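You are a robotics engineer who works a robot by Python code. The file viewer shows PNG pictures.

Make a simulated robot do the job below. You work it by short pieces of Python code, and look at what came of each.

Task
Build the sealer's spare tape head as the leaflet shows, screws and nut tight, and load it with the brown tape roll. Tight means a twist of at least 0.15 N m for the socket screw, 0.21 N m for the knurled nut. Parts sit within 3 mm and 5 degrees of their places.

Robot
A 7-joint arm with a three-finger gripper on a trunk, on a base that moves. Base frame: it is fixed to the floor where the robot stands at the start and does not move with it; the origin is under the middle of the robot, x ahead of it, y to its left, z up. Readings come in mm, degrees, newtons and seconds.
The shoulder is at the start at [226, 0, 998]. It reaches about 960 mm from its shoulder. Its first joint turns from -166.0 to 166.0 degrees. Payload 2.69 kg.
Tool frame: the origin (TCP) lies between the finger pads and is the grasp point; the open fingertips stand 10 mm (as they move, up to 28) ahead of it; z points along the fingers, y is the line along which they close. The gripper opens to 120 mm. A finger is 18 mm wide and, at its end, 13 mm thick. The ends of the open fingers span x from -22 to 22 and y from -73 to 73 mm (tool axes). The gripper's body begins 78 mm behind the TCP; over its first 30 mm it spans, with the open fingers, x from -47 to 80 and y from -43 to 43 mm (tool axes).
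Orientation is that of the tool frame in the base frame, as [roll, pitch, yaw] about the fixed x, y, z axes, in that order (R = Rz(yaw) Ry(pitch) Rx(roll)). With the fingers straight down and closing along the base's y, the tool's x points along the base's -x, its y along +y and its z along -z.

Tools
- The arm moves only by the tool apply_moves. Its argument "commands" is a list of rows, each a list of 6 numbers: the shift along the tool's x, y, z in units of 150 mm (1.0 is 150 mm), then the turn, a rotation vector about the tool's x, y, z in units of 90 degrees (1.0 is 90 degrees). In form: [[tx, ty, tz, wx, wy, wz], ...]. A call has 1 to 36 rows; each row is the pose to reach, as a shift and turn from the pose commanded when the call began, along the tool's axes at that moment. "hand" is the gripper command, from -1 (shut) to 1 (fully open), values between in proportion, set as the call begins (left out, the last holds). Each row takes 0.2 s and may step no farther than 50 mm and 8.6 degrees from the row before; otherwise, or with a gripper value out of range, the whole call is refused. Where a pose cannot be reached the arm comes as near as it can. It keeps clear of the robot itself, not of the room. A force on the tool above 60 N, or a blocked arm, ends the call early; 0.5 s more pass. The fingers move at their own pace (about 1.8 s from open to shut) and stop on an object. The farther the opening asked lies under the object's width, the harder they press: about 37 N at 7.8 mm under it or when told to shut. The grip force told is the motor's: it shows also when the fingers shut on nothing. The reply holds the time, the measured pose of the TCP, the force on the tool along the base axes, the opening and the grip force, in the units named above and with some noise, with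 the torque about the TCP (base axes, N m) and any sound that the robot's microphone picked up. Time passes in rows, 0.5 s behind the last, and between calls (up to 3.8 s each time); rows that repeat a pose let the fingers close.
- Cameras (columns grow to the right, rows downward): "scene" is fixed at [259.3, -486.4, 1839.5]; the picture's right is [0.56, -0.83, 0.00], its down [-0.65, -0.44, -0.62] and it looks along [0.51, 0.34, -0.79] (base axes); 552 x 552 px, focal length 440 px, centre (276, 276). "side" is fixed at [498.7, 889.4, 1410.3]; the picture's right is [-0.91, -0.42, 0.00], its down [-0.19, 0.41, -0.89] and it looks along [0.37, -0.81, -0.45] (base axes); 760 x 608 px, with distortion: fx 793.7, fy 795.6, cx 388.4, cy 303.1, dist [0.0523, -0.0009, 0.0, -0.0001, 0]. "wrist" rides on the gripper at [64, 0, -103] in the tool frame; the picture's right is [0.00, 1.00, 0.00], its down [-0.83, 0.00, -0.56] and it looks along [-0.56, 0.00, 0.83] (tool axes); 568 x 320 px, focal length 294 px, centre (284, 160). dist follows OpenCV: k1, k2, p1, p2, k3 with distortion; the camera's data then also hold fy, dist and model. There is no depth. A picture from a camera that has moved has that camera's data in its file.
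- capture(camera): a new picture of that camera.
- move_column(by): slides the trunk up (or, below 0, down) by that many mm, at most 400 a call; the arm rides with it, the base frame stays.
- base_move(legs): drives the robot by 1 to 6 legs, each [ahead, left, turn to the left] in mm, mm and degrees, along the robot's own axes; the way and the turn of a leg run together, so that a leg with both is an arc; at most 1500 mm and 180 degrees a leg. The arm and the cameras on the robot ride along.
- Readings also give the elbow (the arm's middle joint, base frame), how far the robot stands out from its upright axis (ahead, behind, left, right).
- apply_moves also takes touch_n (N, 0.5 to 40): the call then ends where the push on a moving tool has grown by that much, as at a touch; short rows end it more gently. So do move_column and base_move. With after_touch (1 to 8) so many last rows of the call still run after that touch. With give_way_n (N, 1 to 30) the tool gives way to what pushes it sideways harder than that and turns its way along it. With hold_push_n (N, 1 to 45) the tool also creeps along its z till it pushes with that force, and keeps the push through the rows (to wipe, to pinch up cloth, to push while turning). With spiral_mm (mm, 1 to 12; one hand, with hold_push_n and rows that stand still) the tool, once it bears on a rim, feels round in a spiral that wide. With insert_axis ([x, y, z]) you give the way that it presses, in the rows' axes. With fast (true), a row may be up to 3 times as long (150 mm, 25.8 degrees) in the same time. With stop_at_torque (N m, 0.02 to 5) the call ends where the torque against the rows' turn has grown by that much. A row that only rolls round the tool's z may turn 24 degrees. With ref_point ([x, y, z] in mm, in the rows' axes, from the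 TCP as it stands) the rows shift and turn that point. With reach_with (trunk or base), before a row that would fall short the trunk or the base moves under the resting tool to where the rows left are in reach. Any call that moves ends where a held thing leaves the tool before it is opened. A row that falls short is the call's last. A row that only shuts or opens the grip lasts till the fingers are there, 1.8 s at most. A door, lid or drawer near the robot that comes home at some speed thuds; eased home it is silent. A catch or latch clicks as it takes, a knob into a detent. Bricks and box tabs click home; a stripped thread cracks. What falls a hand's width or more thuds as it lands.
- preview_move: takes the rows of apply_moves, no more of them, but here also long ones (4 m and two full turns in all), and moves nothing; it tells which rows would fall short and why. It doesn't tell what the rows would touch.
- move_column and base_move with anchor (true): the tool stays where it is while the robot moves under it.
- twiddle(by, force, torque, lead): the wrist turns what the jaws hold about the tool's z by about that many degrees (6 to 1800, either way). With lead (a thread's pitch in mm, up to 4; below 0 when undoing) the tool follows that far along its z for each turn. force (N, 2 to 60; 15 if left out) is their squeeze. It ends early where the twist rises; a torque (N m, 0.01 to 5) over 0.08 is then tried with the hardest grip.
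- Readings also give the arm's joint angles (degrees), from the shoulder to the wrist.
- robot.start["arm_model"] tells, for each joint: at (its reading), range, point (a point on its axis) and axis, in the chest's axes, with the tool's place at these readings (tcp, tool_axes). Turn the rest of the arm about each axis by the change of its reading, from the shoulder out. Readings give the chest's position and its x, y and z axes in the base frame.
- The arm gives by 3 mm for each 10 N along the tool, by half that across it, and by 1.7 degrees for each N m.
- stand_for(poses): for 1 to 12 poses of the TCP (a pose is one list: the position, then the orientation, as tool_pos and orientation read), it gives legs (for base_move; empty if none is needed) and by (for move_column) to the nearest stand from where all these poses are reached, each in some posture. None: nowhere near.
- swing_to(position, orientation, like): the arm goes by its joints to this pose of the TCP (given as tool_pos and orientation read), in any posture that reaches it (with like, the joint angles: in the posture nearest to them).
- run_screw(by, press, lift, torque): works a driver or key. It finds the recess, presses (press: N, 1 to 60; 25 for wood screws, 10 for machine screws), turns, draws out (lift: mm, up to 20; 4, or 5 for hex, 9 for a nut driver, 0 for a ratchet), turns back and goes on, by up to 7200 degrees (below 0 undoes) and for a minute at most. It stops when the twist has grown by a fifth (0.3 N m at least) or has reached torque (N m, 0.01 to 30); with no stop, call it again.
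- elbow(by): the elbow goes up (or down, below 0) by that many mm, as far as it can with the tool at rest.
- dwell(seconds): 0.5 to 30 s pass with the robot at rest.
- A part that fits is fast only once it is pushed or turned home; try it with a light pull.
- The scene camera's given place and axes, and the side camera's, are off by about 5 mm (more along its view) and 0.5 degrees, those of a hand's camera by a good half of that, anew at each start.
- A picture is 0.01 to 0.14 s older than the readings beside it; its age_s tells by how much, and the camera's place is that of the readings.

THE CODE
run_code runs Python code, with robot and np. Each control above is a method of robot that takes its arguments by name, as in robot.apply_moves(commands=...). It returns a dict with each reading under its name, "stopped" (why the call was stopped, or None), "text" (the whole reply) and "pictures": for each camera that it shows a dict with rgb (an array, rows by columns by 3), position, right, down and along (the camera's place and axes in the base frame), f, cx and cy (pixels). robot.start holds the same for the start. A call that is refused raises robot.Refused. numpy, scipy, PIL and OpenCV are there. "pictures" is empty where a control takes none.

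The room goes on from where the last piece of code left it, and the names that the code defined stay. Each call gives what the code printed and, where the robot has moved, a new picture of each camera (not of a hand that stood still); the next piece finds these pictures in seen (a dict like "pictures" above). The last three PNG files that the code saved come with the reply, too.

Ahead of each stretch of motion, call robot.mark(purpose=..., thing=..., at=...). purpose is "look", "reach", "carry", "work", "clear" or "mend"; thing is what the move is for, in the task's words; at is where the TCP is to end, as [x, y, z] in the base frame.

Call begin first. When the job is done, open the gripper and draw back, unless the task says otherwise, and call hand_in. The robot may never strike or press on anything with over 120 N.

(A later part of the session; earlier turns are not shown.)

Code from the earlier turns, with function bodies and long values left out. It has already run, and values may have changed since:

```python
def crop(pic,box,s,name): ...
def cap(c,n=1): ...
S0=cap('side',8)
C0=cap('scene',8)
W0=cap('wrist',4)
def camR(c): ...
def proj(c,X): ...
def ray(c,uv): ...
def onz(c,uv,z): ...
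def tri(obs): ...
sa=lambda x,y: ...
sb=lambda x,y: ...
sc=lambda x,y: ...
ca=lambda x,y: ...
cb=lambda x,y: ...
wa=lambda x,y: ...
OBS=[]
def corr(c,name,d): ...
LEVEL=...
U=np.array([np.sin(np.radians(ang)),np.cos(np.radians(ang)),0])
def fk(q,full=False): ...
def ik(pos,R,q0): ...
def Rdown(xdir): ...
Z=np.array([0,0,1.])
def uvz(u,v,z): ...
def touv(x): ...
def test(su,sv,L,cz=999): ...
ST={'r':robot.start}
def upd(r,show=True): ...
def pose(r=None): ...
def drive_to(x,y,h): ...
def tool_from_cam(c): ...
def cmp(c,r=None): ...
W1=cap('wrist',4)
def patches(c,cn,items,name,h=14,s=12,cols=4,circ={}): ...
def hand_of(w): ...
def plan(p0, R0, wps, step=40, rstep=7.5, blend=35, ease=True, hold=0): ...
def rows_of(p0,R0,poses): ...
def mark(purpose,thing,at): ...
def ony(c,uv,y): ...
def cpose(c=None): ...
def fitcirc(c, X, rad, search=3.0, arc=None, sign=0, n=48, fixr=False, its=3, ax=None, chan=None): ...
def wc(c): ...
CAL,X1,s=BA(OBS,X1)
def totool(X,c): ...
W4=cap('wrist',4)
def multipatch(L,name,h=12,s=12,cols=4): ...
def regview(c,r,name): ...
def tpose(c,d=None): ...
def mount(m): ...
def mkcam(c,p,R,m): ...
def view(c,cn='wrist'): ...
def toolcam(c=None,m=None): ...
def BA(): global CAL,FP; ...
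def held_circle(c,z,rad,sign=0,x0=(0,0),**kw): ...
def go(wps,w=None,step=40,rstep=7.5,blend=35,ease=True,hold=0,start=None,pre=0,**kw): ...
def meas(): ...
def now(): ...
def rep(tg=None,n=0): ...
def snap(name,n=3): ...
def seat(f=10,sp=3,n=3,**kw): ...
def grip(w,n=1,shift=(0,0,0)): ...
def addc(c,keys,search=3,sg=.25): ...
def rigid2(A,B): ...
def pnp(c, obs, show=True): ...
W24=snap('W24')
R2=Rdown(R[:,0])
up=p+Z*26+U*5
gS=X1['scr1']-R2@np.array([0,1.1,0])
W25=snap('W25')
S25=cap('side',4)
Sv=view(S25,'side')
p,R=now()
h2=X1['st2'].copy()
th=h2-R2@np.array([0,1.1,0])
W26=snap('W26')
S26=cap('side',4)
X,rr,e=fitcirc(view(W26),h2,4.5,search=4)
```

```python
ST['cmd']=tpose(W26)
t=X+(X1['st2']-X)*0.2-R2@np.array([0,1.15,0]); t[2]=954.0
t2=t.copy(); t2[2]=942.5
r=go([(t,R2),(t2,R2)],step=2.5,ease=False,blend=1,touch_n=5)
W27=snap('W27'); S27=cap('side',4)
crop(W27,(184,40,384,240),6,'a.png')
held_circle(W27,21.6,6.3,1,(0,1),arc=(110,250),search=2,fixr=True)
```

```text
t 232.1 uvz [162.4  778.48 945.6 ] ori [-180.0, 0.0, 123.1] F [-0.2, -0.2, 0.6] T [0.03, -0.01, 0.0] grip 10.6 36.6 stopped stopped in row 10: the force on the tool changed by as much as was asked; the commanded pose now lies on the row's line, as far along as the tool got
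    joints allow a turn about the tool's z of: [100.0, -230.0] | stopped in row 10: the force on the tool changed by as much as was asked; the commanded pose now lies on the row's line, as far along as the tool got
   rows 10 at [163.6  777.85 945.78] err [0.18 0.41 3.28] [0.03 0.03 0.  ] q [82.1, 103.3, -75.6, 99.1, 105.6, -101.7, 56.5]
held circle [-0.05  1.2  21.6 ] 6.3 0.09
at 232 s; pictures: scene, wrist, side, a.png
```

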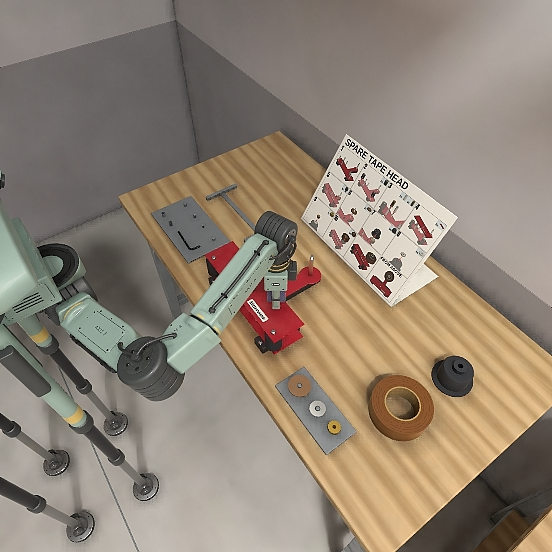

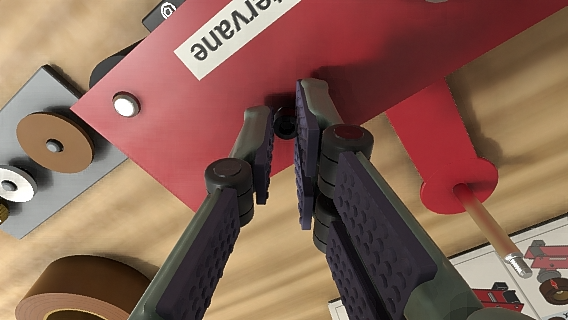

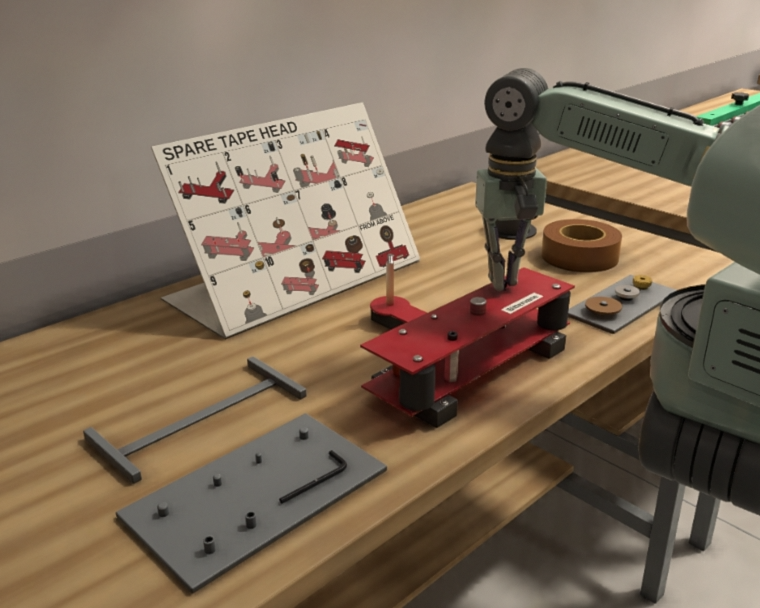

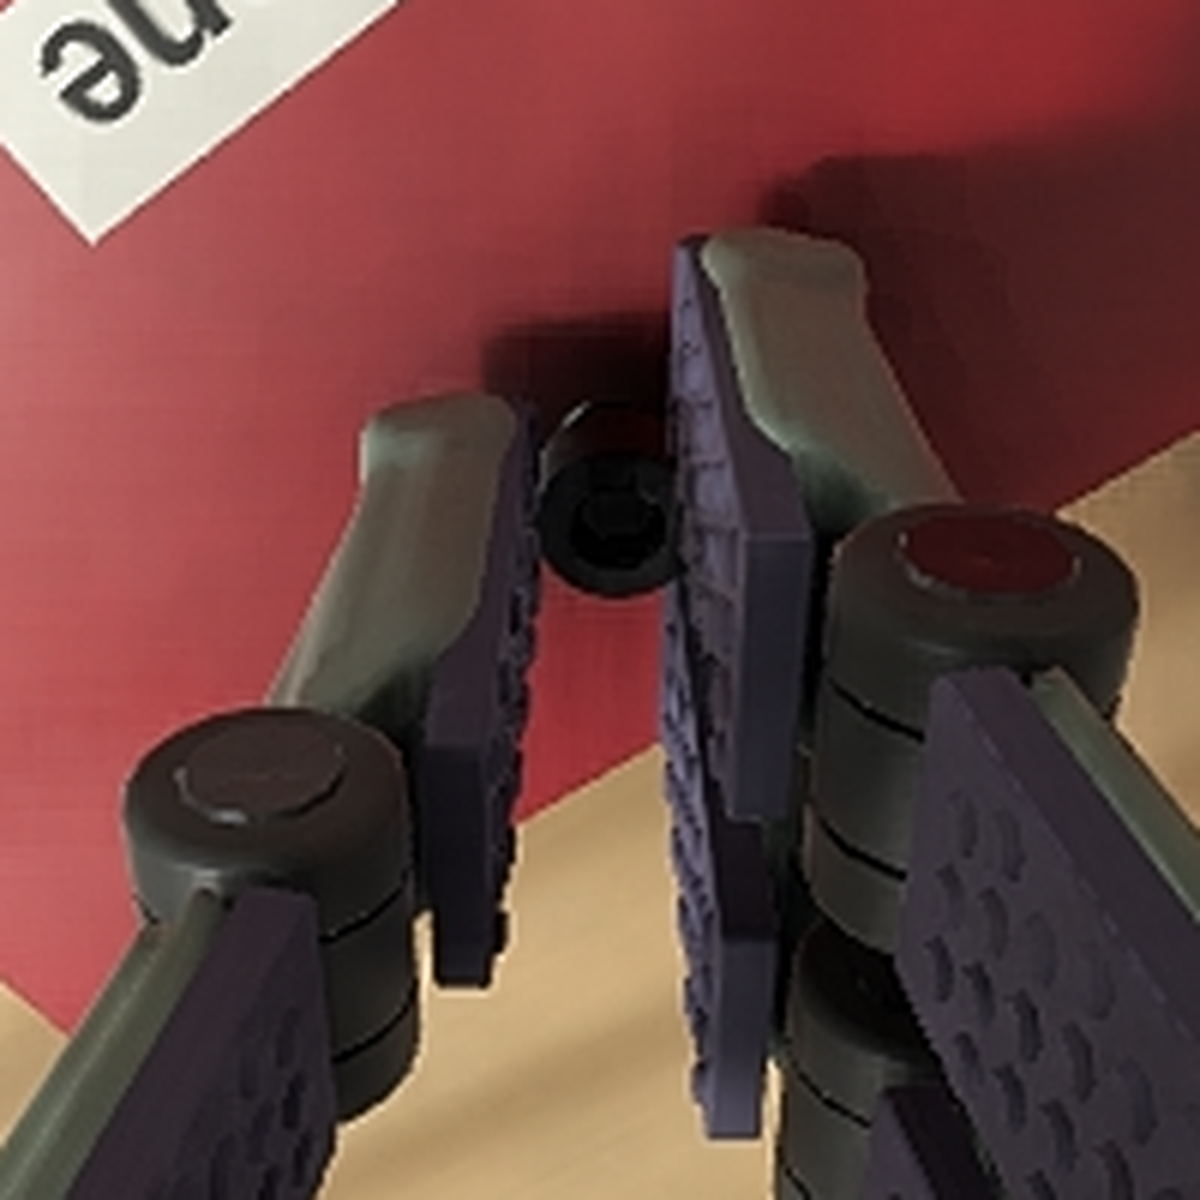

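```python
mark('work','second socket screw',meas()[0]-Z*6)
r=upd(robot.twiddle(by=1800,lead=1.25,torque=0.25,force=15)); ST['cmd']=None; rep(); print(r['text'])
W28=snap('W28'); S28=cap('side',4)
crop(W28,(184,40,384,240),6,'a.png'); crop(S28,(430,250,540,360),10,'b.png')
held_circle(W28,21.6,6.4,1,(0,1),arc=(110,250),search=3,fixr=True)
multipatch([(W28,'wrist',k,c_) for k,c_ in [('pinB',[3.7]),('spin',[]),('pinW',[2.2]),(X1['st2']+Z*11.2,[3,6.3])]],'c.png',h=16,s=11)
```

```text
t 294.9 uvz [165.16 777.86 940.8 ] ori [179.8, -0.5, 42.7] F [0.1, -0.4, -0.1] T [-0.04, 0.03, -0.02] grip 17.4 0.0 stopped None
    mean force: [0.26, 0.59, 0.6] | fingers rolled: 1160.0 | strokes: 7
   at [164.62 778.09 940.49] tilt [0.44 0.46]
time_s: 294.9
tool_pos: [785.8, -121.9, 940.8]
orientation: [179.8, -0.5, 42.7]
contact_force: [0.1, -0.4, -0.1]
mean force: [0.26, 0.59, 0.6]
wrist_torque: [-0.04, 0.03, -0.02]
grip_width: 17.4
grip_force: 0.0
joint angles: [77.7, 90.3, -64.0, 99.3, 95.2, -115.0, 139.4]
elbow: [458.6, -102.5, 1018.9]
trunk travel left (down, up): [-584.0, 29.0]
robot x, y, heading: [269.2, 340.8, -20.5]
stands out: [696.0, 306.0, 306.0, 409.0]
chest position: [386.0, 295.3, 1000.7]
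chest axes: [[0.9355, -0.3533, 0.0], [0.3533, 0.9355, 0.0], [0.0, 0.0, 1.0]]
fingers rolled: 1160.0
strokes: 7
held circle [-0.23  1.19 21.6 ] 6.4 0.1
0 pinB [254.16 234.49] cross at [178. 181.]
1 spin [ 945.11 -469.38] cross at [529. 172.]
2 pinW [  80.91 -341.89] cross at [879. 177.]
3  [285.01 127.87] cross at [1232.  175.]
at 295 s; pictures: scene, wrist, side, a.png, b.png, c.png
```

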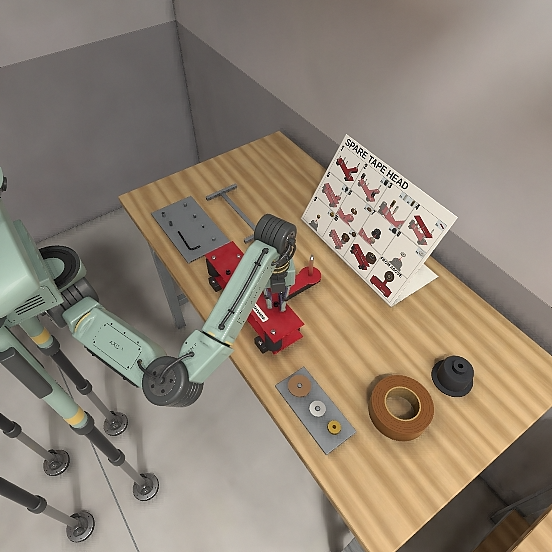

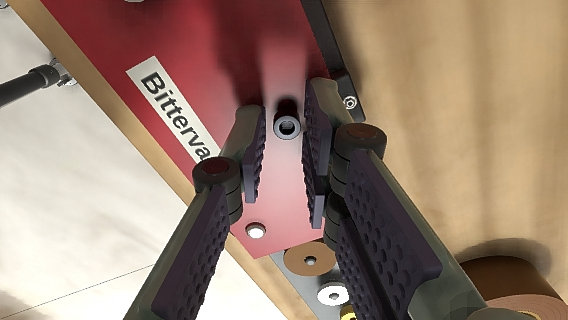

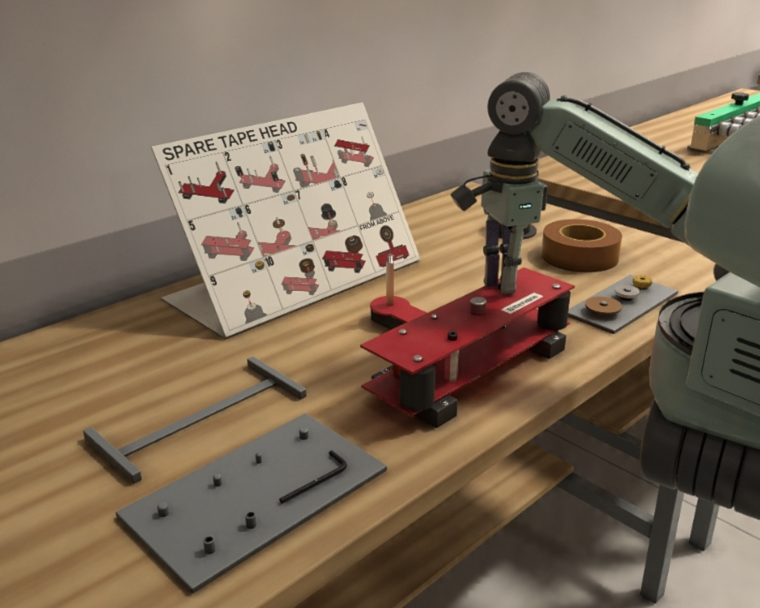

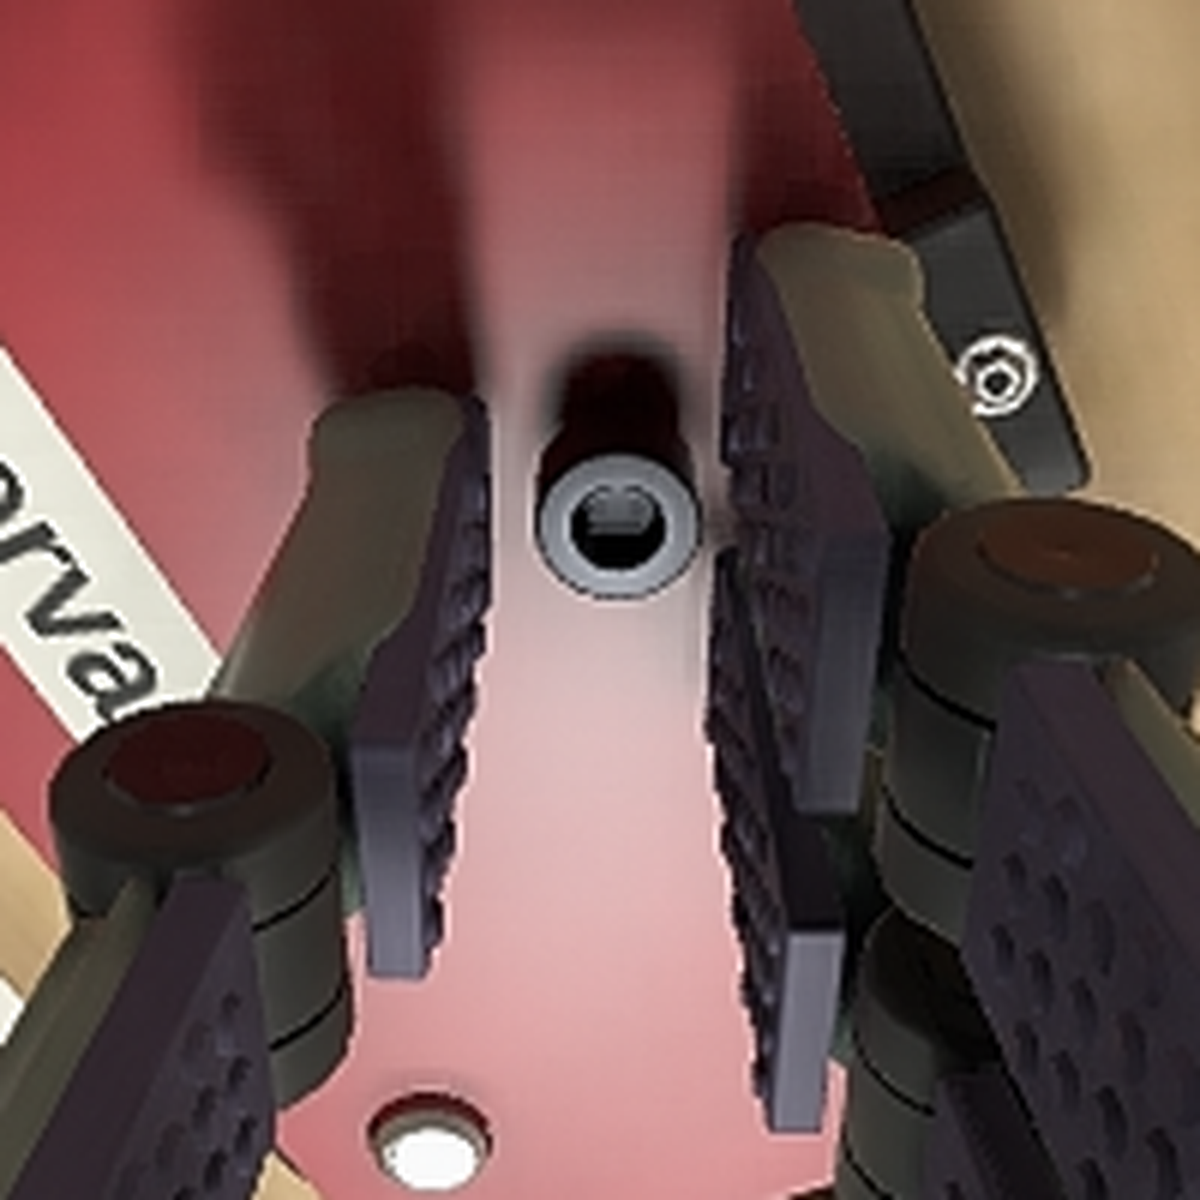

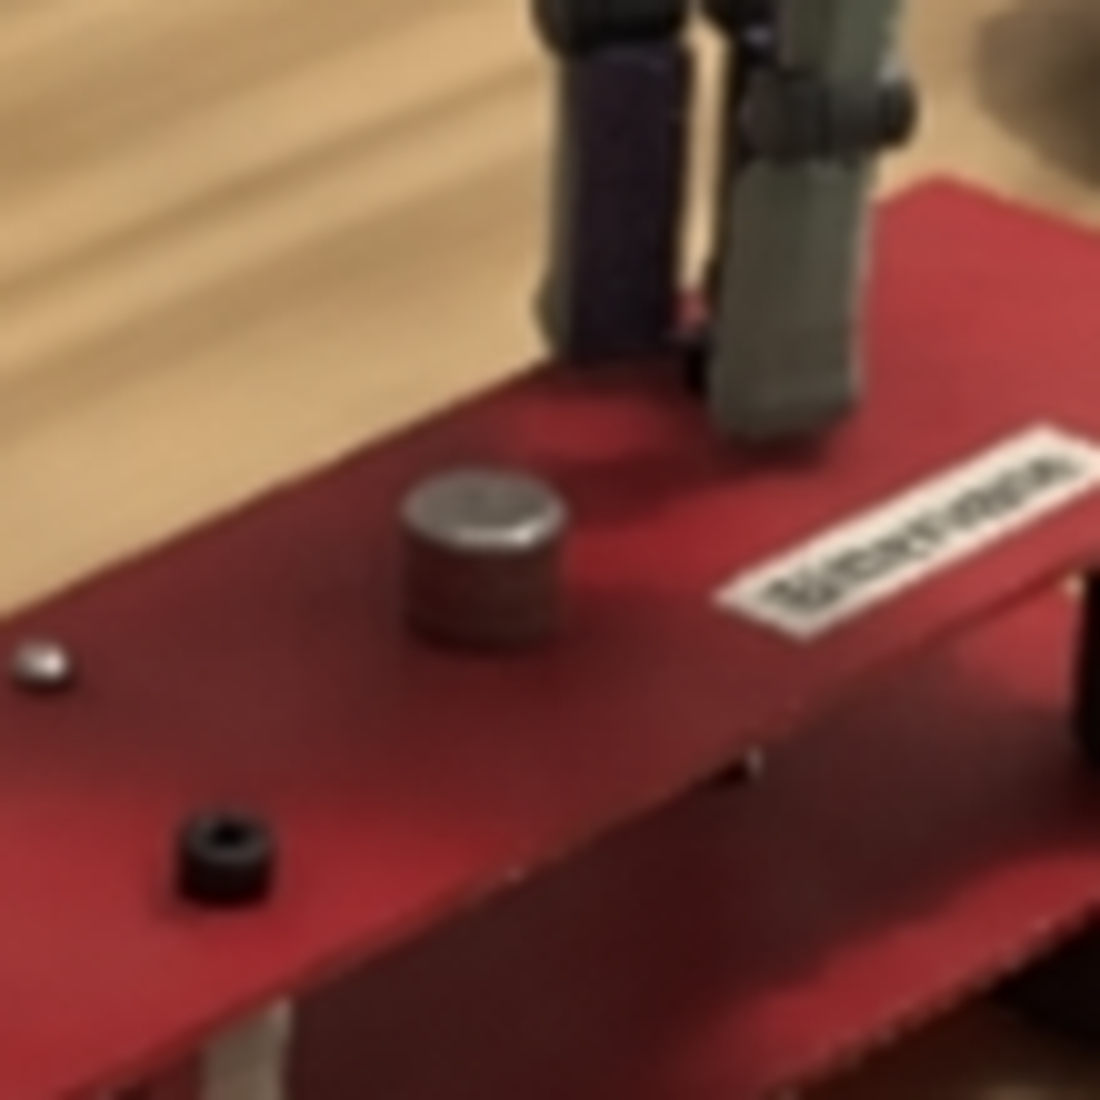

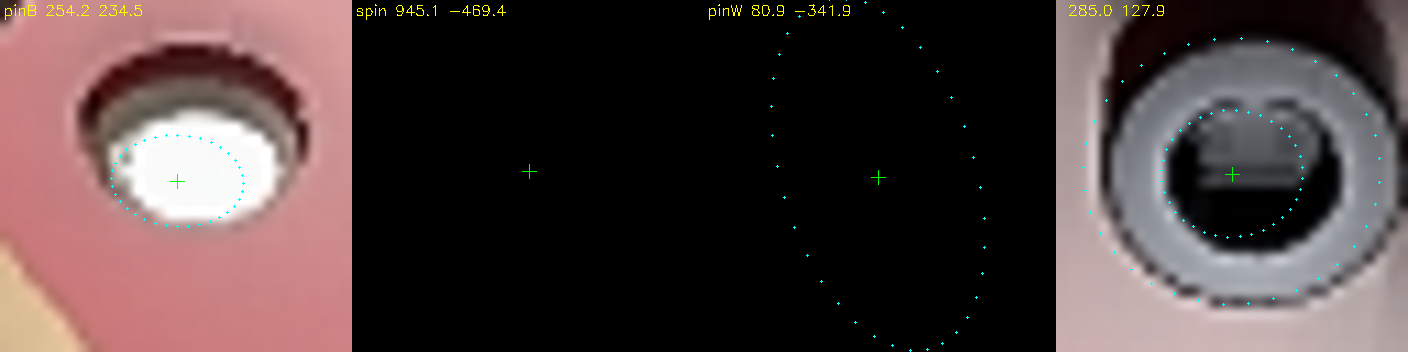

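```python
mark('work','second socket screw',meas()[0]-Z*1.5)
r=upd(robot.twiddle(by=800,lead=1.25,torque=0.25,force=15)); ST['cmd']=None; rep(); print(r['text'])
W29=snap('W29'); S29=cap('side',4)
crop(W29,(184,40,384,240),6,'a.png'); crop(S29,(430,250,540,360),10,'b.png')
held_circle(W29,21.6,6.4,0,(0,1),arc=(110,250),search=3,fixr=True)
multipatch([(W29,'wrist',k,c_) for k,c_ in [('pinB',[3.7]),('spin',[]),('pinW',[2.2]),(X1['st2']+Z*11.2,[3,6.3])]],'c.png',h=16,s=11)
```

```text
t 351.2 uvz [164.44 778.77 939.1 ] ori [-179.8, 0.4, -139.0] F [0.3, 0.9, -0.4] T [0.02, -0.03, 0.0] grip 17.4 0.1 stopped it turns too hard, or the strokes slip, at about 0.20 N m
    mean force: [0.02, -0.11, 0.04] | fingers rolled: 510.0 | strokes: 6 | stopped: it turns too hard, or the strokes slip, at about 0.20 N m
   at [164.   779.21 939.74] tilt [0.33 0.39]
time_s: 351.2
tool_pos: [786.4, -122.9, 939.1]
orientation: [-179.8, 0.4, -139.0]
contact_force: [0.3, 0.9, -0.4]
mean force: [0.02, -0.11, 0.04]
wrist_torque: [0.02, -0.03, 0.0]
grip_width: 17.4
grip_force: 0.1
joint angles: [76.8, 89.1, -63.0, 98.9, 93.8, -116.3, -38.8]
elbow: [463.5, -98.3, 1012.9]
trunk travel left (down, up): [-577.0, 36.0]
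robot x, y, heading: [269.2, 340.8, -20.5]
stands out: [698.0, 306.0, 306.0, 409.0]
chest position: [386.0, 295.3, 1000.7]
chest axes: [[0.9355, -0.3533, 0.0], [0.3533, 0.9355, 0.0], [0.0, 0.0, 1.0]]
fingers rolled: 510.0
strokes: 6
stopped: it turns too hard, or the strokes slip, at about 0.20 N m
held circle [-0.17  1.2  21.6 ] 6.4 0.1
0 pinB [338.14 -81.56] cross at [178. 181.]
1 spin [114.41 313.3 ] cross at [532. 179.]
2 pinW [361.05 279.98] cross at [881. 176.]
3  [286.7  128.58] cross at [1229.  171.]
at 351 s; pictures: scene, wrist, side, a.png, b.png, c.png
```

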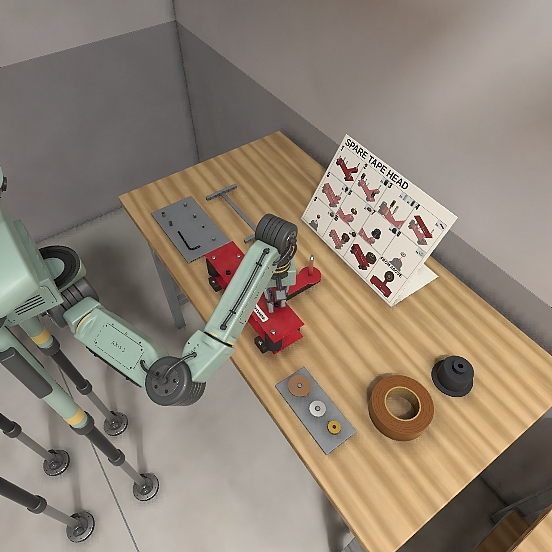

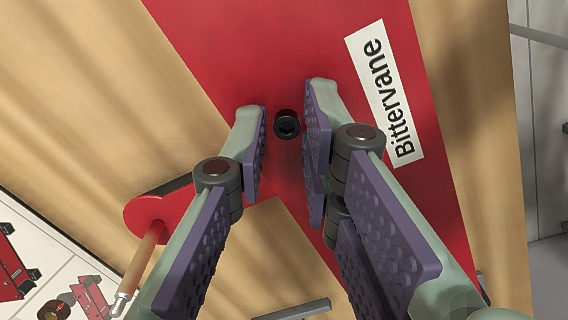

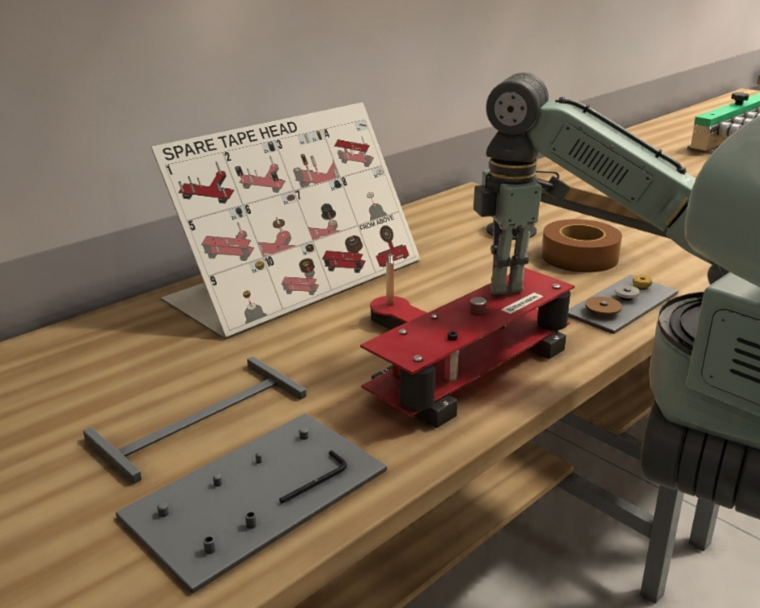

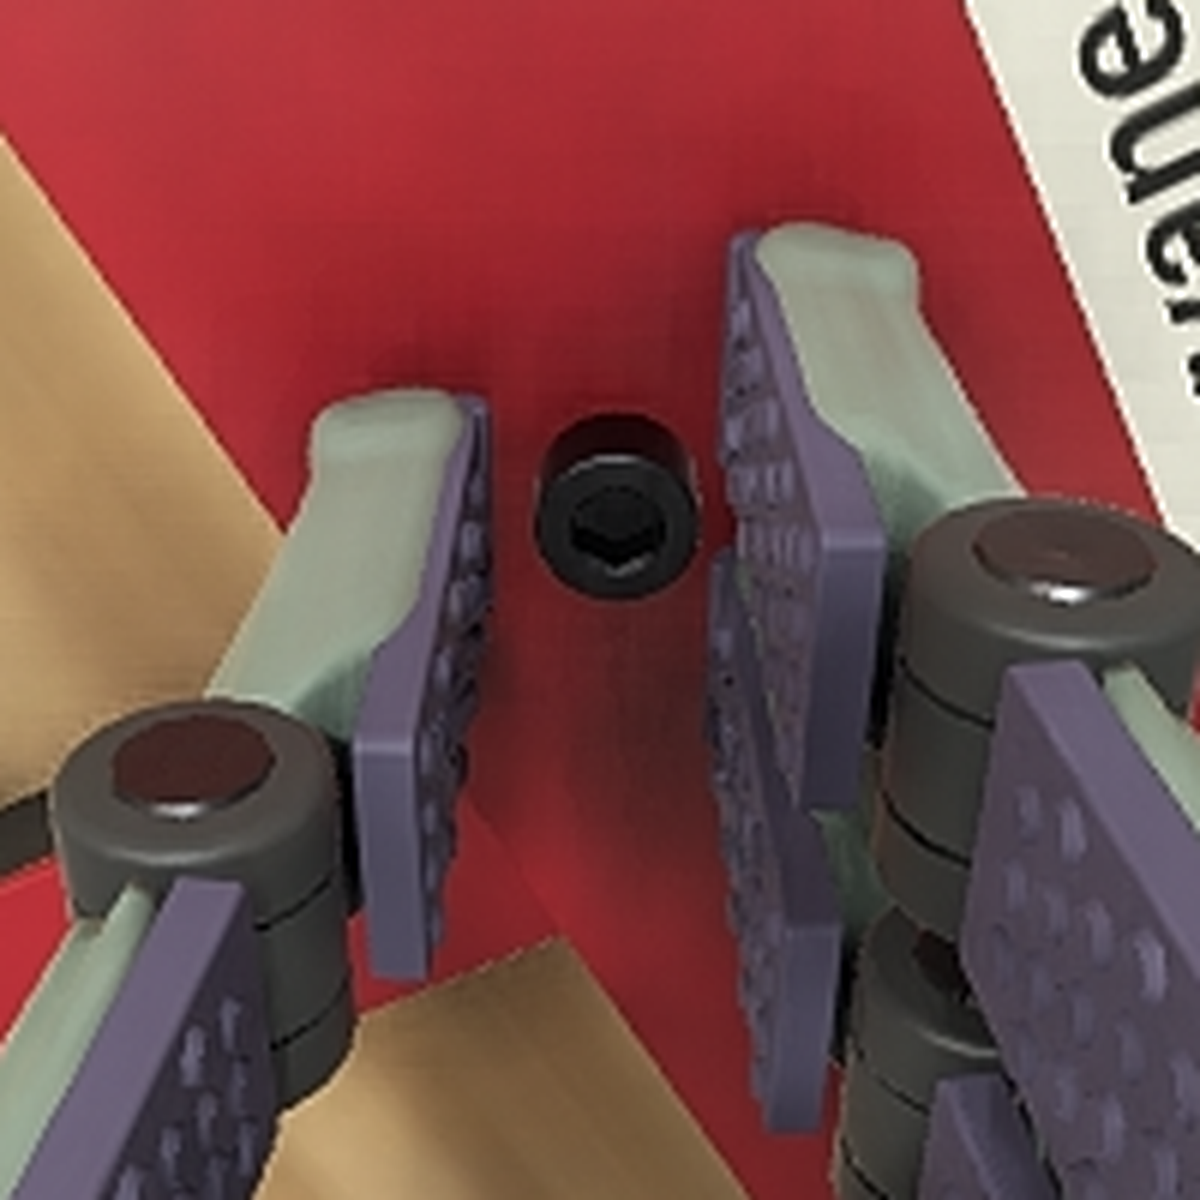

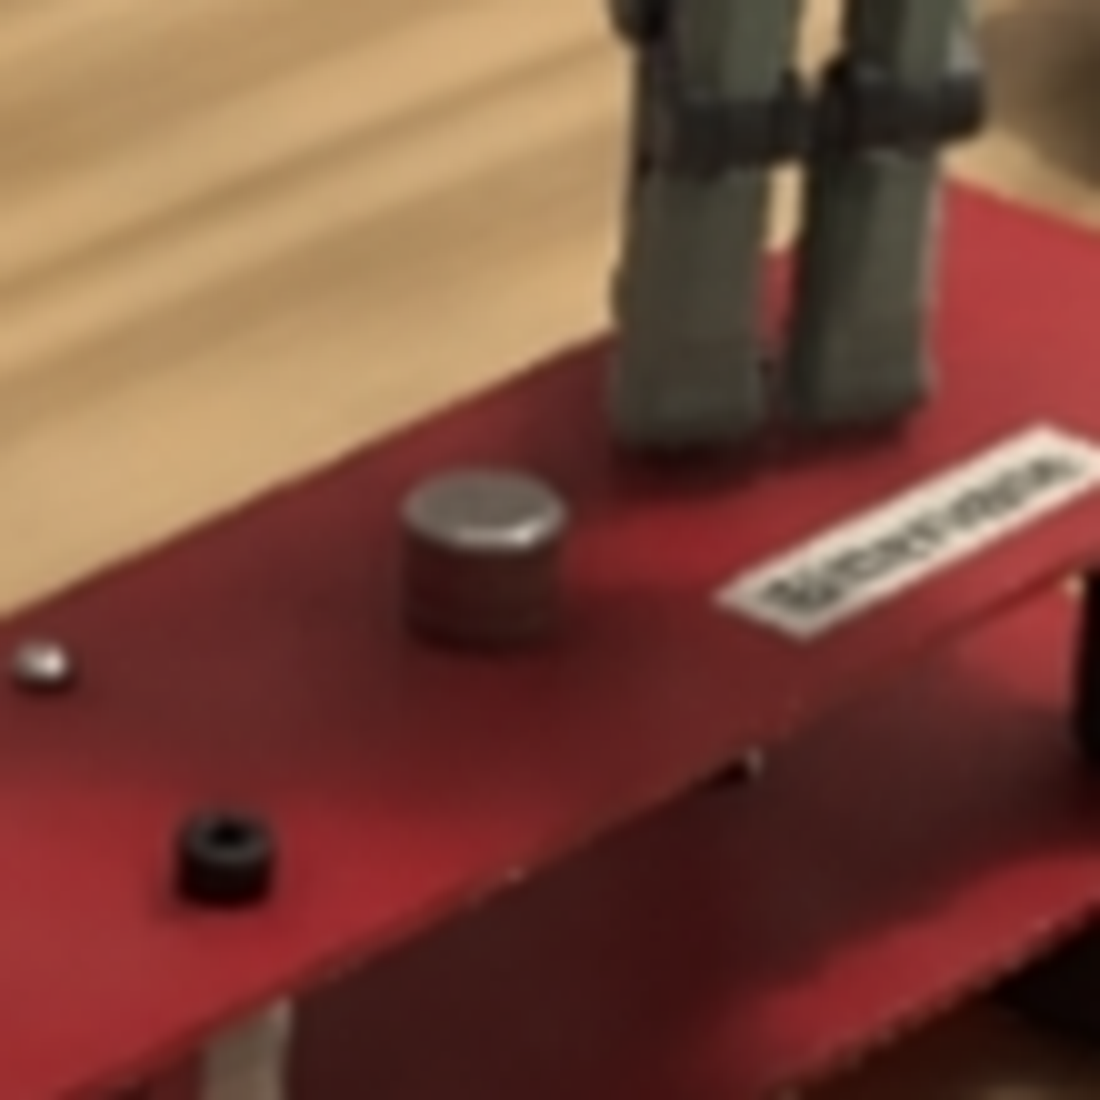

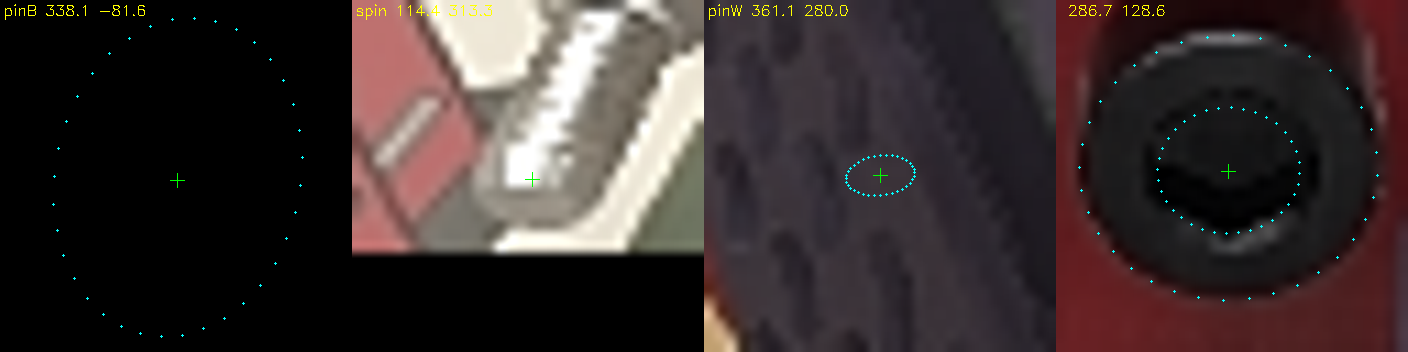

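```python
for k,c,uv,sg in [('pinB',W26,(145.9,94.0),.4),('spin',W26,(505.7,248.6),.5)]: OBS.append((k,'wrist',c,uv,sg))
for nm,c in [('W0',W0),('W26',W26),('W27',W27),('W28',W28)]:
    for k,rad in [('disc',28),('wash',21)]:
        uv=proj(view(c),X1[k])
        if 5<uv[0]<560 and 5<uv[1]<315:
            X,rr,e=fitcirc(view(c),X1[k],rad,search=4); print(nm,k,touv(X),round(rr,2),round(e,2),proj(view(c),X))
for k,rad in [('disc',28),('wash',21),('nut',17),('tape',70),('tape',41),('tape',38),('hub',16)]:
    for nm,cv in [('side',view(S0,'side')),('scene',view(C0,'scene'))]:
        X,rr,e=fitcirc(cv,X1[k],rad,search=1.5); print(nm,k,touv(X),round(rr,2),round(e,2))
crop(W26,(0,50,140,230),7,'a.png'); crop(W27,(400,140,568,300),7,'b.png')
multipatch([(c,'wrist',k,c_) for c,k,c_ in [(W26,'disc',[6]),(W27,'disc',[6]),(W28,'disc',[6]),(W0,'disc',[6]),(W26,'wash',[6]),(W27,'wash',[6]),(W28,'wash',[6]),(W0,'nut',[4]),(W26,'nut',[4]),(W27,'spin',[4]),(W27,'pinB',[3.7]),(W28,'b2',[5])]],'c.png',h=14,s=11)
```

```text
W0 disc [-20.01 719.3  842.43] 28.03 0.06 [180.45 163.8 ]
W0 wash [-88.14 719.   843.52] 21.08 0.21 [113.08 144.14]
W26 disc [-20.77 718.47 842.43] 28.01 0.09 [ 74.11 134.05]
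W26 wash [-91.06 718.46 843.52] 19.15 0.11 [ 30.17 172.47]
W27 disc [-21.11 718.26 842.43] 28.03 0.09 [ 55.2  145.52]
W27 wash [-91.43 718.17 843.52] 19.28 0.1 [  9.39 185.79]
W28 disc [-21.08 718.84 842.43] 27.86 0.2 [310.18 260.05]
W28 wash [-91.16 719.24 843.52] 19.44 0.1 [334.24 295.95]
side disc [-21.79 719.68 842.43] 28.28 0.1
scene disc [-19.43 719.04 842.43] 27.66 0.1
side wash [-91.99 719.49 843.52] 18.93 0.03
scene wash [-89.8  718.74 843.52] 18.95 0.08
side nut [-144.45  722.11  845.52] 14.87 0.15
scene nut [-145.81  722.45  845.52] 14.34 0.05
side tape [-197.93  876.84  869.58] 69.67 0.08
scene tape [-198.59  877.07  869.58] 69.84 0.09
side tape [-199.08  877.29  869.58] 36.7 0.09
scene tape [-196.76  876.25  869.58] 39.22 0.13
side tape [-199.08  877.28  869.58] 36.69 0.09
scene tape [-196.95  876.11  869.58] 39.18 0.17
side hub [-212.09 1045.26  887.9 ] 15.59 0.09
scene hub [-214.49 1046.71  887.9 ] 16.04 0.07
0 disc [ 74.31 133.68] cross at [157. 150.]
1 disc [ 55.89 145.1 ] cross at [461. 155.]
2 disc [309.47 259.74] cross at [775. 151.]
3 disc [180.35 163.04] cross at [1082.  154.]
4 wash [ 30.63 171.57] cross at [150. 457.]
5 wash [ 10.39 184.87] cross at [466. 461.]
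6 wash [332.9  295.52] cross at [769. 457.]
7 nut [ 50.53 129.84] cross at [1073.  460.]
8 nut [  3.98 201.54] cross at [154. 765.]
9 spin [523.99 274.23] cross at [462. 772.]
10 pinB [125.49 107.69] cross at [775. 767.]
11 b2 [348.99 103.98] cross at [1078.  770.]
at 351 s; pictures: a.png, b.png, c.png
```

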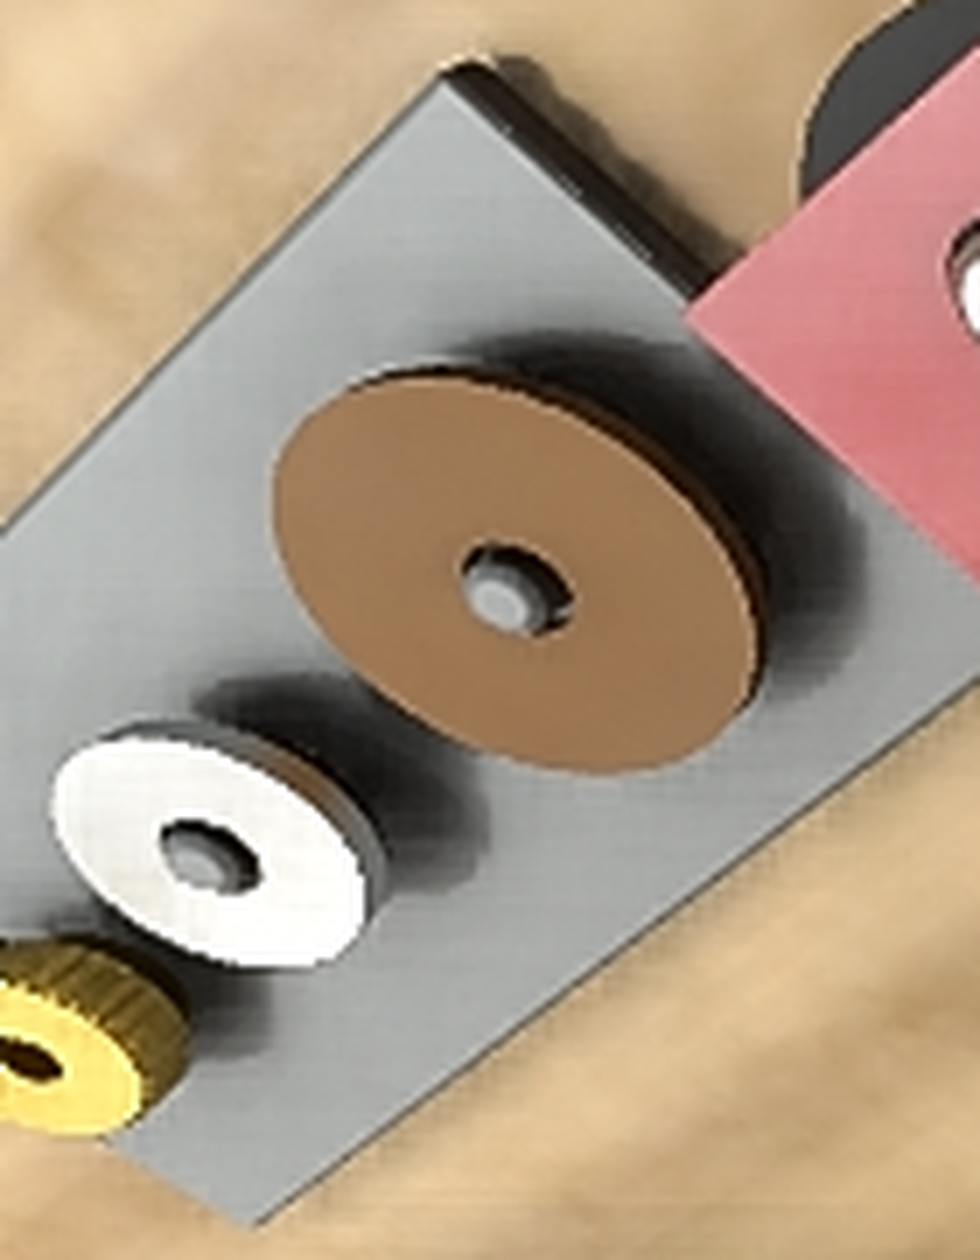

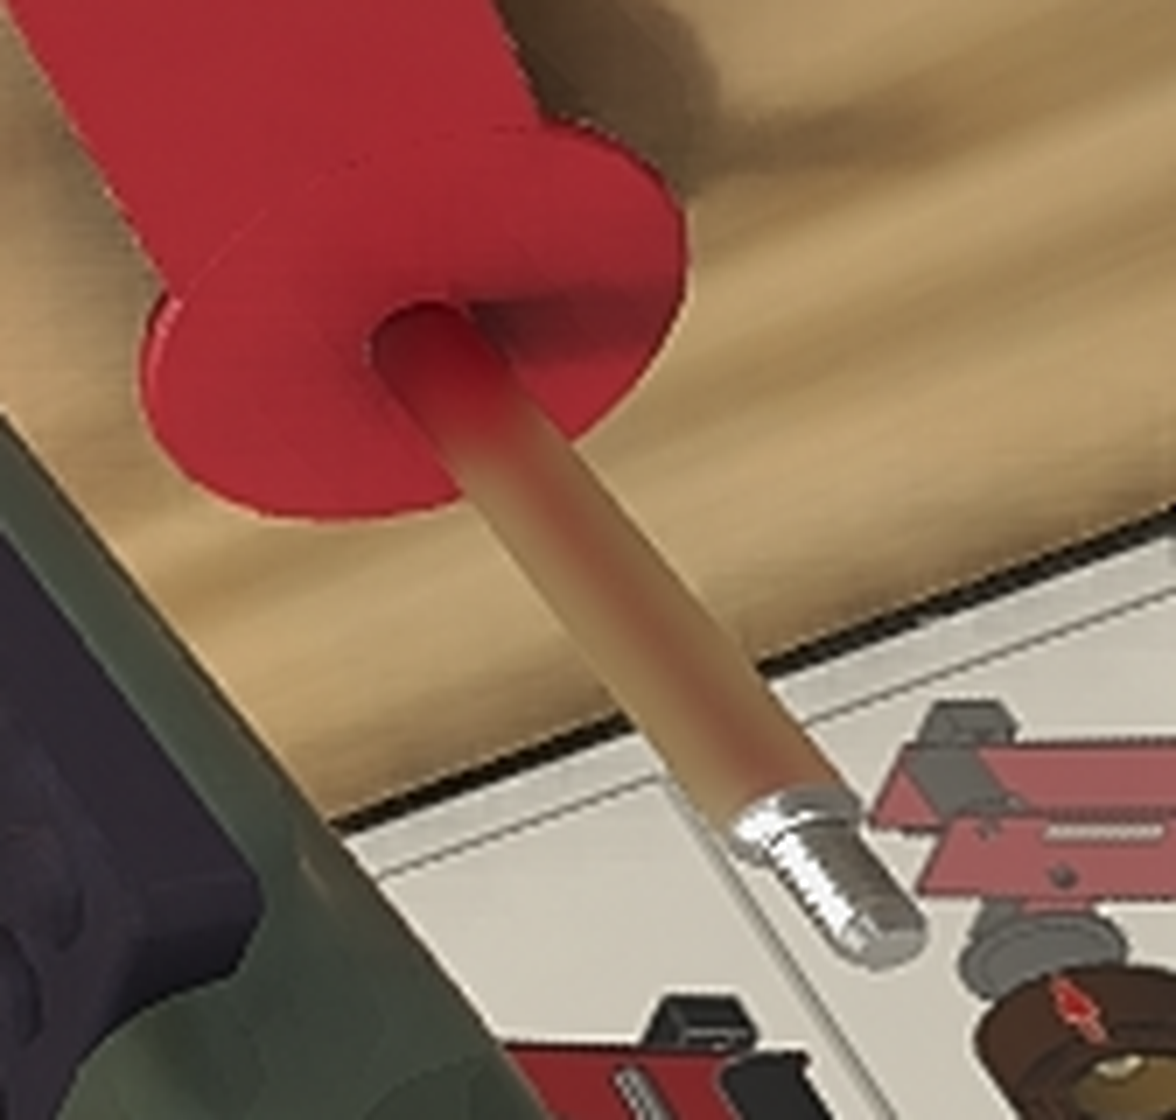

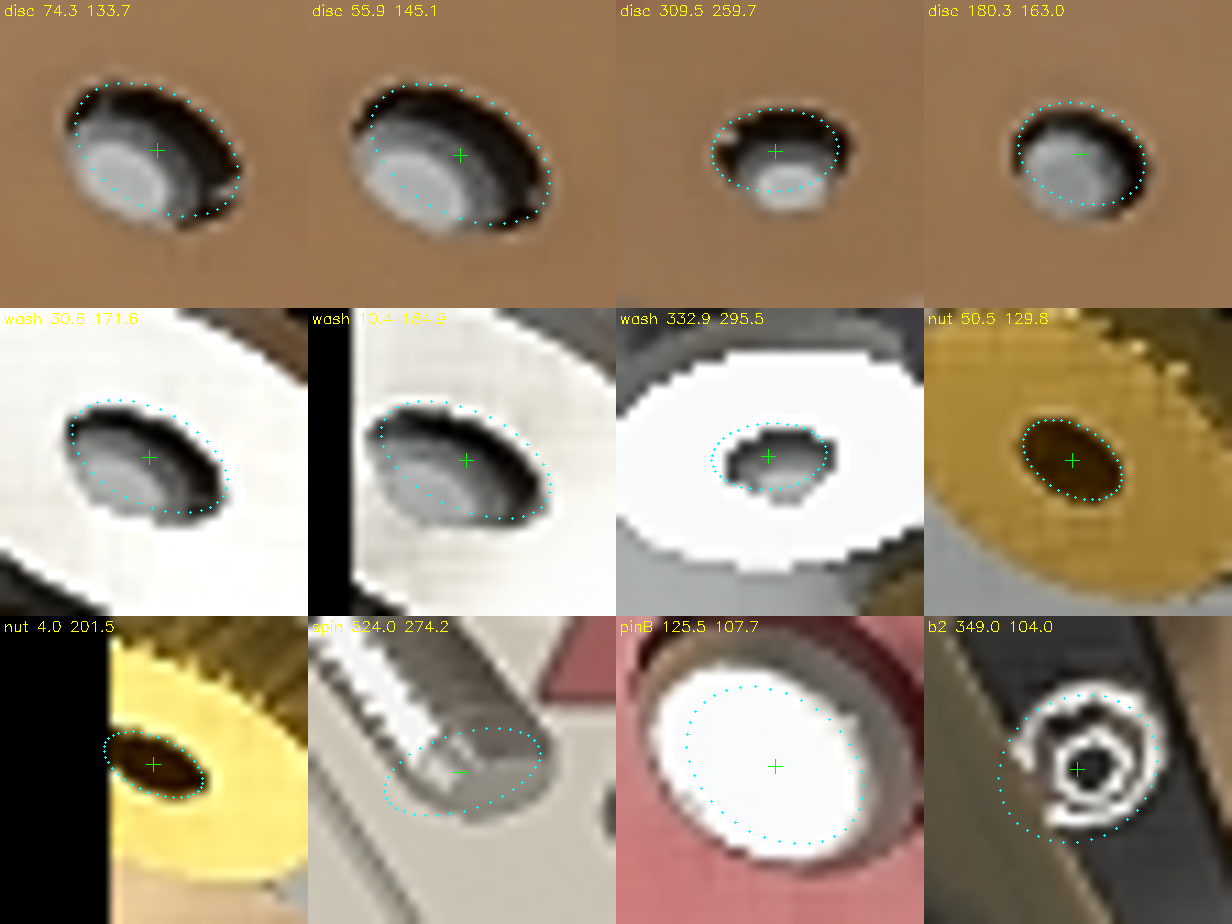

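```python
OBS[:]=[o for o in OBS if not (o[0] in('disc','wash'))]
for k,c,cn,rad in [('disc',W0,'wrist',28),('disc',W26,'wrist',28),('disc',W27,'wrist',28),('disc',W28,'wrist',28),('wash',W26,'wrist',19.1),('wash',W27,'wrist',19.1),('wash',W28,'wrist',19.1),('disc',S0,'side',28),('disc',C0,'scene',28),('wash',S0,'side',19),('wash',C0,'scene',19)]:
    cv=view(c,cn); X,rr,e=fitcirc(cv,X1[k],rad,search=3 if cn=='wrist' else 1.5); OBS.append((k,cn,c,tuple(proj(cv,X)),.3))
for k,c,uv,sg in [('spin',W27,(526.7,275.4),.5),('pinB',W27,(124.1,107.15),.4),('b2',W28,(350.3,102.8),.3),('pinB',W28,(255.7,233.4),.5),('nut',W26,(4.1,201.5),.4),('spin',W29,(114.5,314.3),.6),('t2b',W26,(445/7,50+80/7),.5)]: OBS.append((k,'wrist',c,uv,sg))
X1['spb']=X1['spin'].copy(); X1['spb'][2]=850.7; LEVEL[1].append('spb')
for c,cn,arc in [(W27,'wrist',(20,170)),(W26,'wrist',(20,170)),(W4,'wrist',(-50,100)),(W1,'wrist',(0,180)),(W29,'wrist',(-20,130))]:
    cv=view(c,cn); X,rr,e=fitcirc(cv,X1['spb'],31,search=3,arc=arc); print(touv(X),round(rr,2),round(e,2))
BA()
for k in ['disc','wash','nut','spin','hub','tape','t2a','t2b']: print(k,touv(X1[k]))
Cv=view(C0,'scene')
for uv in [(548,512),(503,552)]: print('other table',touv(onz(Cv,uv,820)))
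Sv=view(S0,'side')
for uv in [(506,172),(690,218)]: print('other table',touv(onz(Sv,uv,820)))
L=[('disc',(-21,718,865),(0,-1)),('wash',(-91,718,866),(0,-1)),('washup',(-91,718,950),(0,-1)),('nut',(-146,722,860),(0,-1)),('hub',(-215,1047,880),(0,-1)),('hubup',(-215,1047,1000),(0,-1)),('tape',(-198,825,880),(0,-1)),('spin',(228,943,1010),(0,-1)),('spinlow',(228,943,945),(0,-1))]
for su,sv in [(10,430),(50,440)]:
    print(su,sv); test(su,sv,L,cz=1000)
```

```text
[229.75 942.85 850.7 ] 31.37 0.09
[229.27 942.95 850.7 ] 31.06 0.06
[229.54 943.48 850.7 ] 31.76 0.08
[229.82 942.85 850.7 ] 31.47 0.09
[229.57 943.92 850.7 ] 30.48 0.02
cost 83.1 n 593 {'side': array([-2.18, -0.67,  8.45,  0.15,  0.04,  0.15]), 'scene': array([-1.91, -6.32,  3.85, -0.07, -0.36, -0.25]), 'wrist': array([-0.88, -1.26,  2.12, -0.08,  0.2 , -0.26])} fingers [ 8.84  4.23 21.77  0.29  7.91 23.1 ]
W15 [573.97 927.36 870.97] cam-true [1.12 0.84 0.76] read-true [ 0.15 -0.02 -0.37] rot [0.01 0.01 0.  ]
W19 [658.32 712.61 870.21] cam-true [-0.55 -1.08  0.69] read-true [-0.35 -0.69 -1.31] rot [-0.   -0.   -0.01]
W26 [163.61 775.94 966.94] cam-true [ 0.19 -0.61  0.31] read-true [-0.63  0.39 -0.34] rot [ 0.01  0.01 -0.02]
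W27 [163.61 778.29 945.25] cam-true [ 1.2  -1.08  0.71] read-true [-1.21  0.19  0.35] rot [-0.02  0.04 -0.02]
W28 [164.54 777.29 940.73] cam-true [-0.46  1.04 -0.55] read-true [0.62 0.57 0.07] rot [ 0.01 -0.01 -0.  ]
W29 [164.07 779.17 939.73] cam-true [-0.51  0.49  0.64] read-true [ 0.36 -0.39 -0.63] rot [0. 0. 0.]
disc [-19.77 718.63 843.62]
wash [-90.02 718.61 844.46]
nut [-145.33  722.75  845.61]
spin [229.38 942.92 934.87]
hub [-213.77 1047.17  888.17]
tape [-199.22  877.35  869.73]
t2a [ 18.97 762.58 827.97]
t2b [ 18.45 674.29 827.96]
other table [-530.33  980.07  820.  ]
other table [-522.    844.93  820.  ]
other table [-520.81 1299.96  820.  ]
other table [-535.07  833.19  820.  ]
10 430
disc [ 79. 100. -73. 141. 109. -92. -26.] 0.0 [ 201. -339.   73.]
wash [ 91. 100. -74. 138. 109. -93. -40.] 0.0 [ 130. -353.   73.]
washup [  90.  105.  -62.  132.  120. -100.  -42.] 0.0 [ 131. -344.  108.]
nut [ 97. 100. -77. 134. 106. -93. -51.] 0.0 [  91. -355.   69.]
hub [ 49.  99. -86.  57.  96. -98. -81.] 0.0 [ 360. -244.   60.]
hubup [  42.  108.  -83.   42.   97. -108.  -88.] 0.0 [ 376. -202.  118.]
tape [ 85. 101. -80. 112. 104. -95. -62.] 0.0 [ 164. -348.   75.]
spin [  18.  110.  -77.   76.  107. -107.  -27.] 0.0 [430. -72. 131.]
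spinlow [  20.  105.  -80.   83.  104. -101.  -25.] 0.0 [436. -87. 101.]
50 440
disc [ 87. 100. -73. 141. 110. -93. -34.] 0.0 [ 150. -351.   73.]
wash [ 98. 100. -74. 137. 108. -93. -48.] 0.0 [  88. -354.   72.]
washup [  97.  105.  -63.  131.  119. -100.  -50.] 0.0 [  90. -345.  107.]
nut [102. 100. -77. 132. 106. -93. -59.] 0.0 [  57. -353.   68.]
hub [ 51.  99. -86.  54.  95. -98. -86.] 0.0 [ 350. -255.   59.]
hubup [  44.  108.  -83.   38.   96. -109.  -93.] 0.0 [ 370. -211.  117.]
tape [ 89. 101. -80. 110. 104. -95. -68.] 0.0 [ 141. -352.   74.]
spin [  25.  110.  -75.   83.  109. -107.  -27.] 0.0 [ 418. -111.  132.]
spinlow [  27.  105.  -79.   89.  105. -101.  -25.] 0.0 [ 423. -126.  102.]
at 351 s; pictures: none, as the robot has not moved
```

```python
p,R=tpose(W29); R3=Rdown(R[:,0])
up=p+Z*26-U*5
mark('clear','second socket screw',up)
r=go([(p+Z*18,R3),(up,R3)],w=26,blend=6,start=(p,R))
gD=X1['disc']-R3@np.array([0,0.4,0])+Z*21.5
mark('reach','brown disc',gD)
r=go([(np.r_[gD[:2],962],R3),(gD,R3)],w=74,blend=45,step=40)
W30=snap('W30'); S30=cap('side',4)
X,rr,e=fitcirc(view(W30),X1['disc'],28,search=6); print(touv(X),rr,e)
held_circle(W30,21.5,28,0,search=6)
crop(W30,(0,0,568,320),2.6,'a.png'); crop(S30,(560,240,660,340),10,'b.png')
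multipatch([(W30,'wrist',k,c_) for k,c_ in [('disc',[6.3]),('t2a',[]),('ch4',[]),('ch3',[])]],'c.png',h=18,s=10)
```

```text
t 352.2 uvz [158.61 780.34 965.8 ] ori [-179.8, 0.0, -139.0] F [-0.6, -0.4, -0.1] T [-0.02, -0.02, 0.03] grip 25.7 0.1 stopped None
    joints allow a turn about the tool's z of: [200.0, -130.0]
   rows 3 at [158.96 779.76 966.47] err [-0.11  0.59  0.74] [-0.11 -0.02  0.  ] q [78.6, 97.3, -66.7, 96.1, 100.4, -112.1, -40.7]
t 354.5 uvz [-20.69 718.93 864.5 ] ori [-179.9, 0.0, -139.0] F [0.0, -0.2, -0.9] T [-0.03, 0.02, 0.0] grip 73.0 0.1 stopped None
    joints allow a turn about the tool's z of: [240.0, -100.0]
   rows 9 at [-20.25 719.42 865.05] err [-0.29  0.43 -0.07] [-0.01 -0.03 -0.01] q [93.7, 98.4, -84.6, 86.1, 98.0, -95.9, -68.4]
[-21.03 718.91 843.62] 27.714628212917198 0.1031052407930819
held circle [ 0.88  0.1  21.5 ] 27.75 0.1
0 disc [286.47 128.01] cross at [185. 180.]
1 t2a [251.67 195.53] cross at [537. 175.]
2 ch4 [368.34 259.78] cross at [903. 178.]
3 ch3 [241.85 299.07] cross at [1259.  181.]
at 354 s; pictures: scene, wrist, side, a.png, b.png, c.png
```

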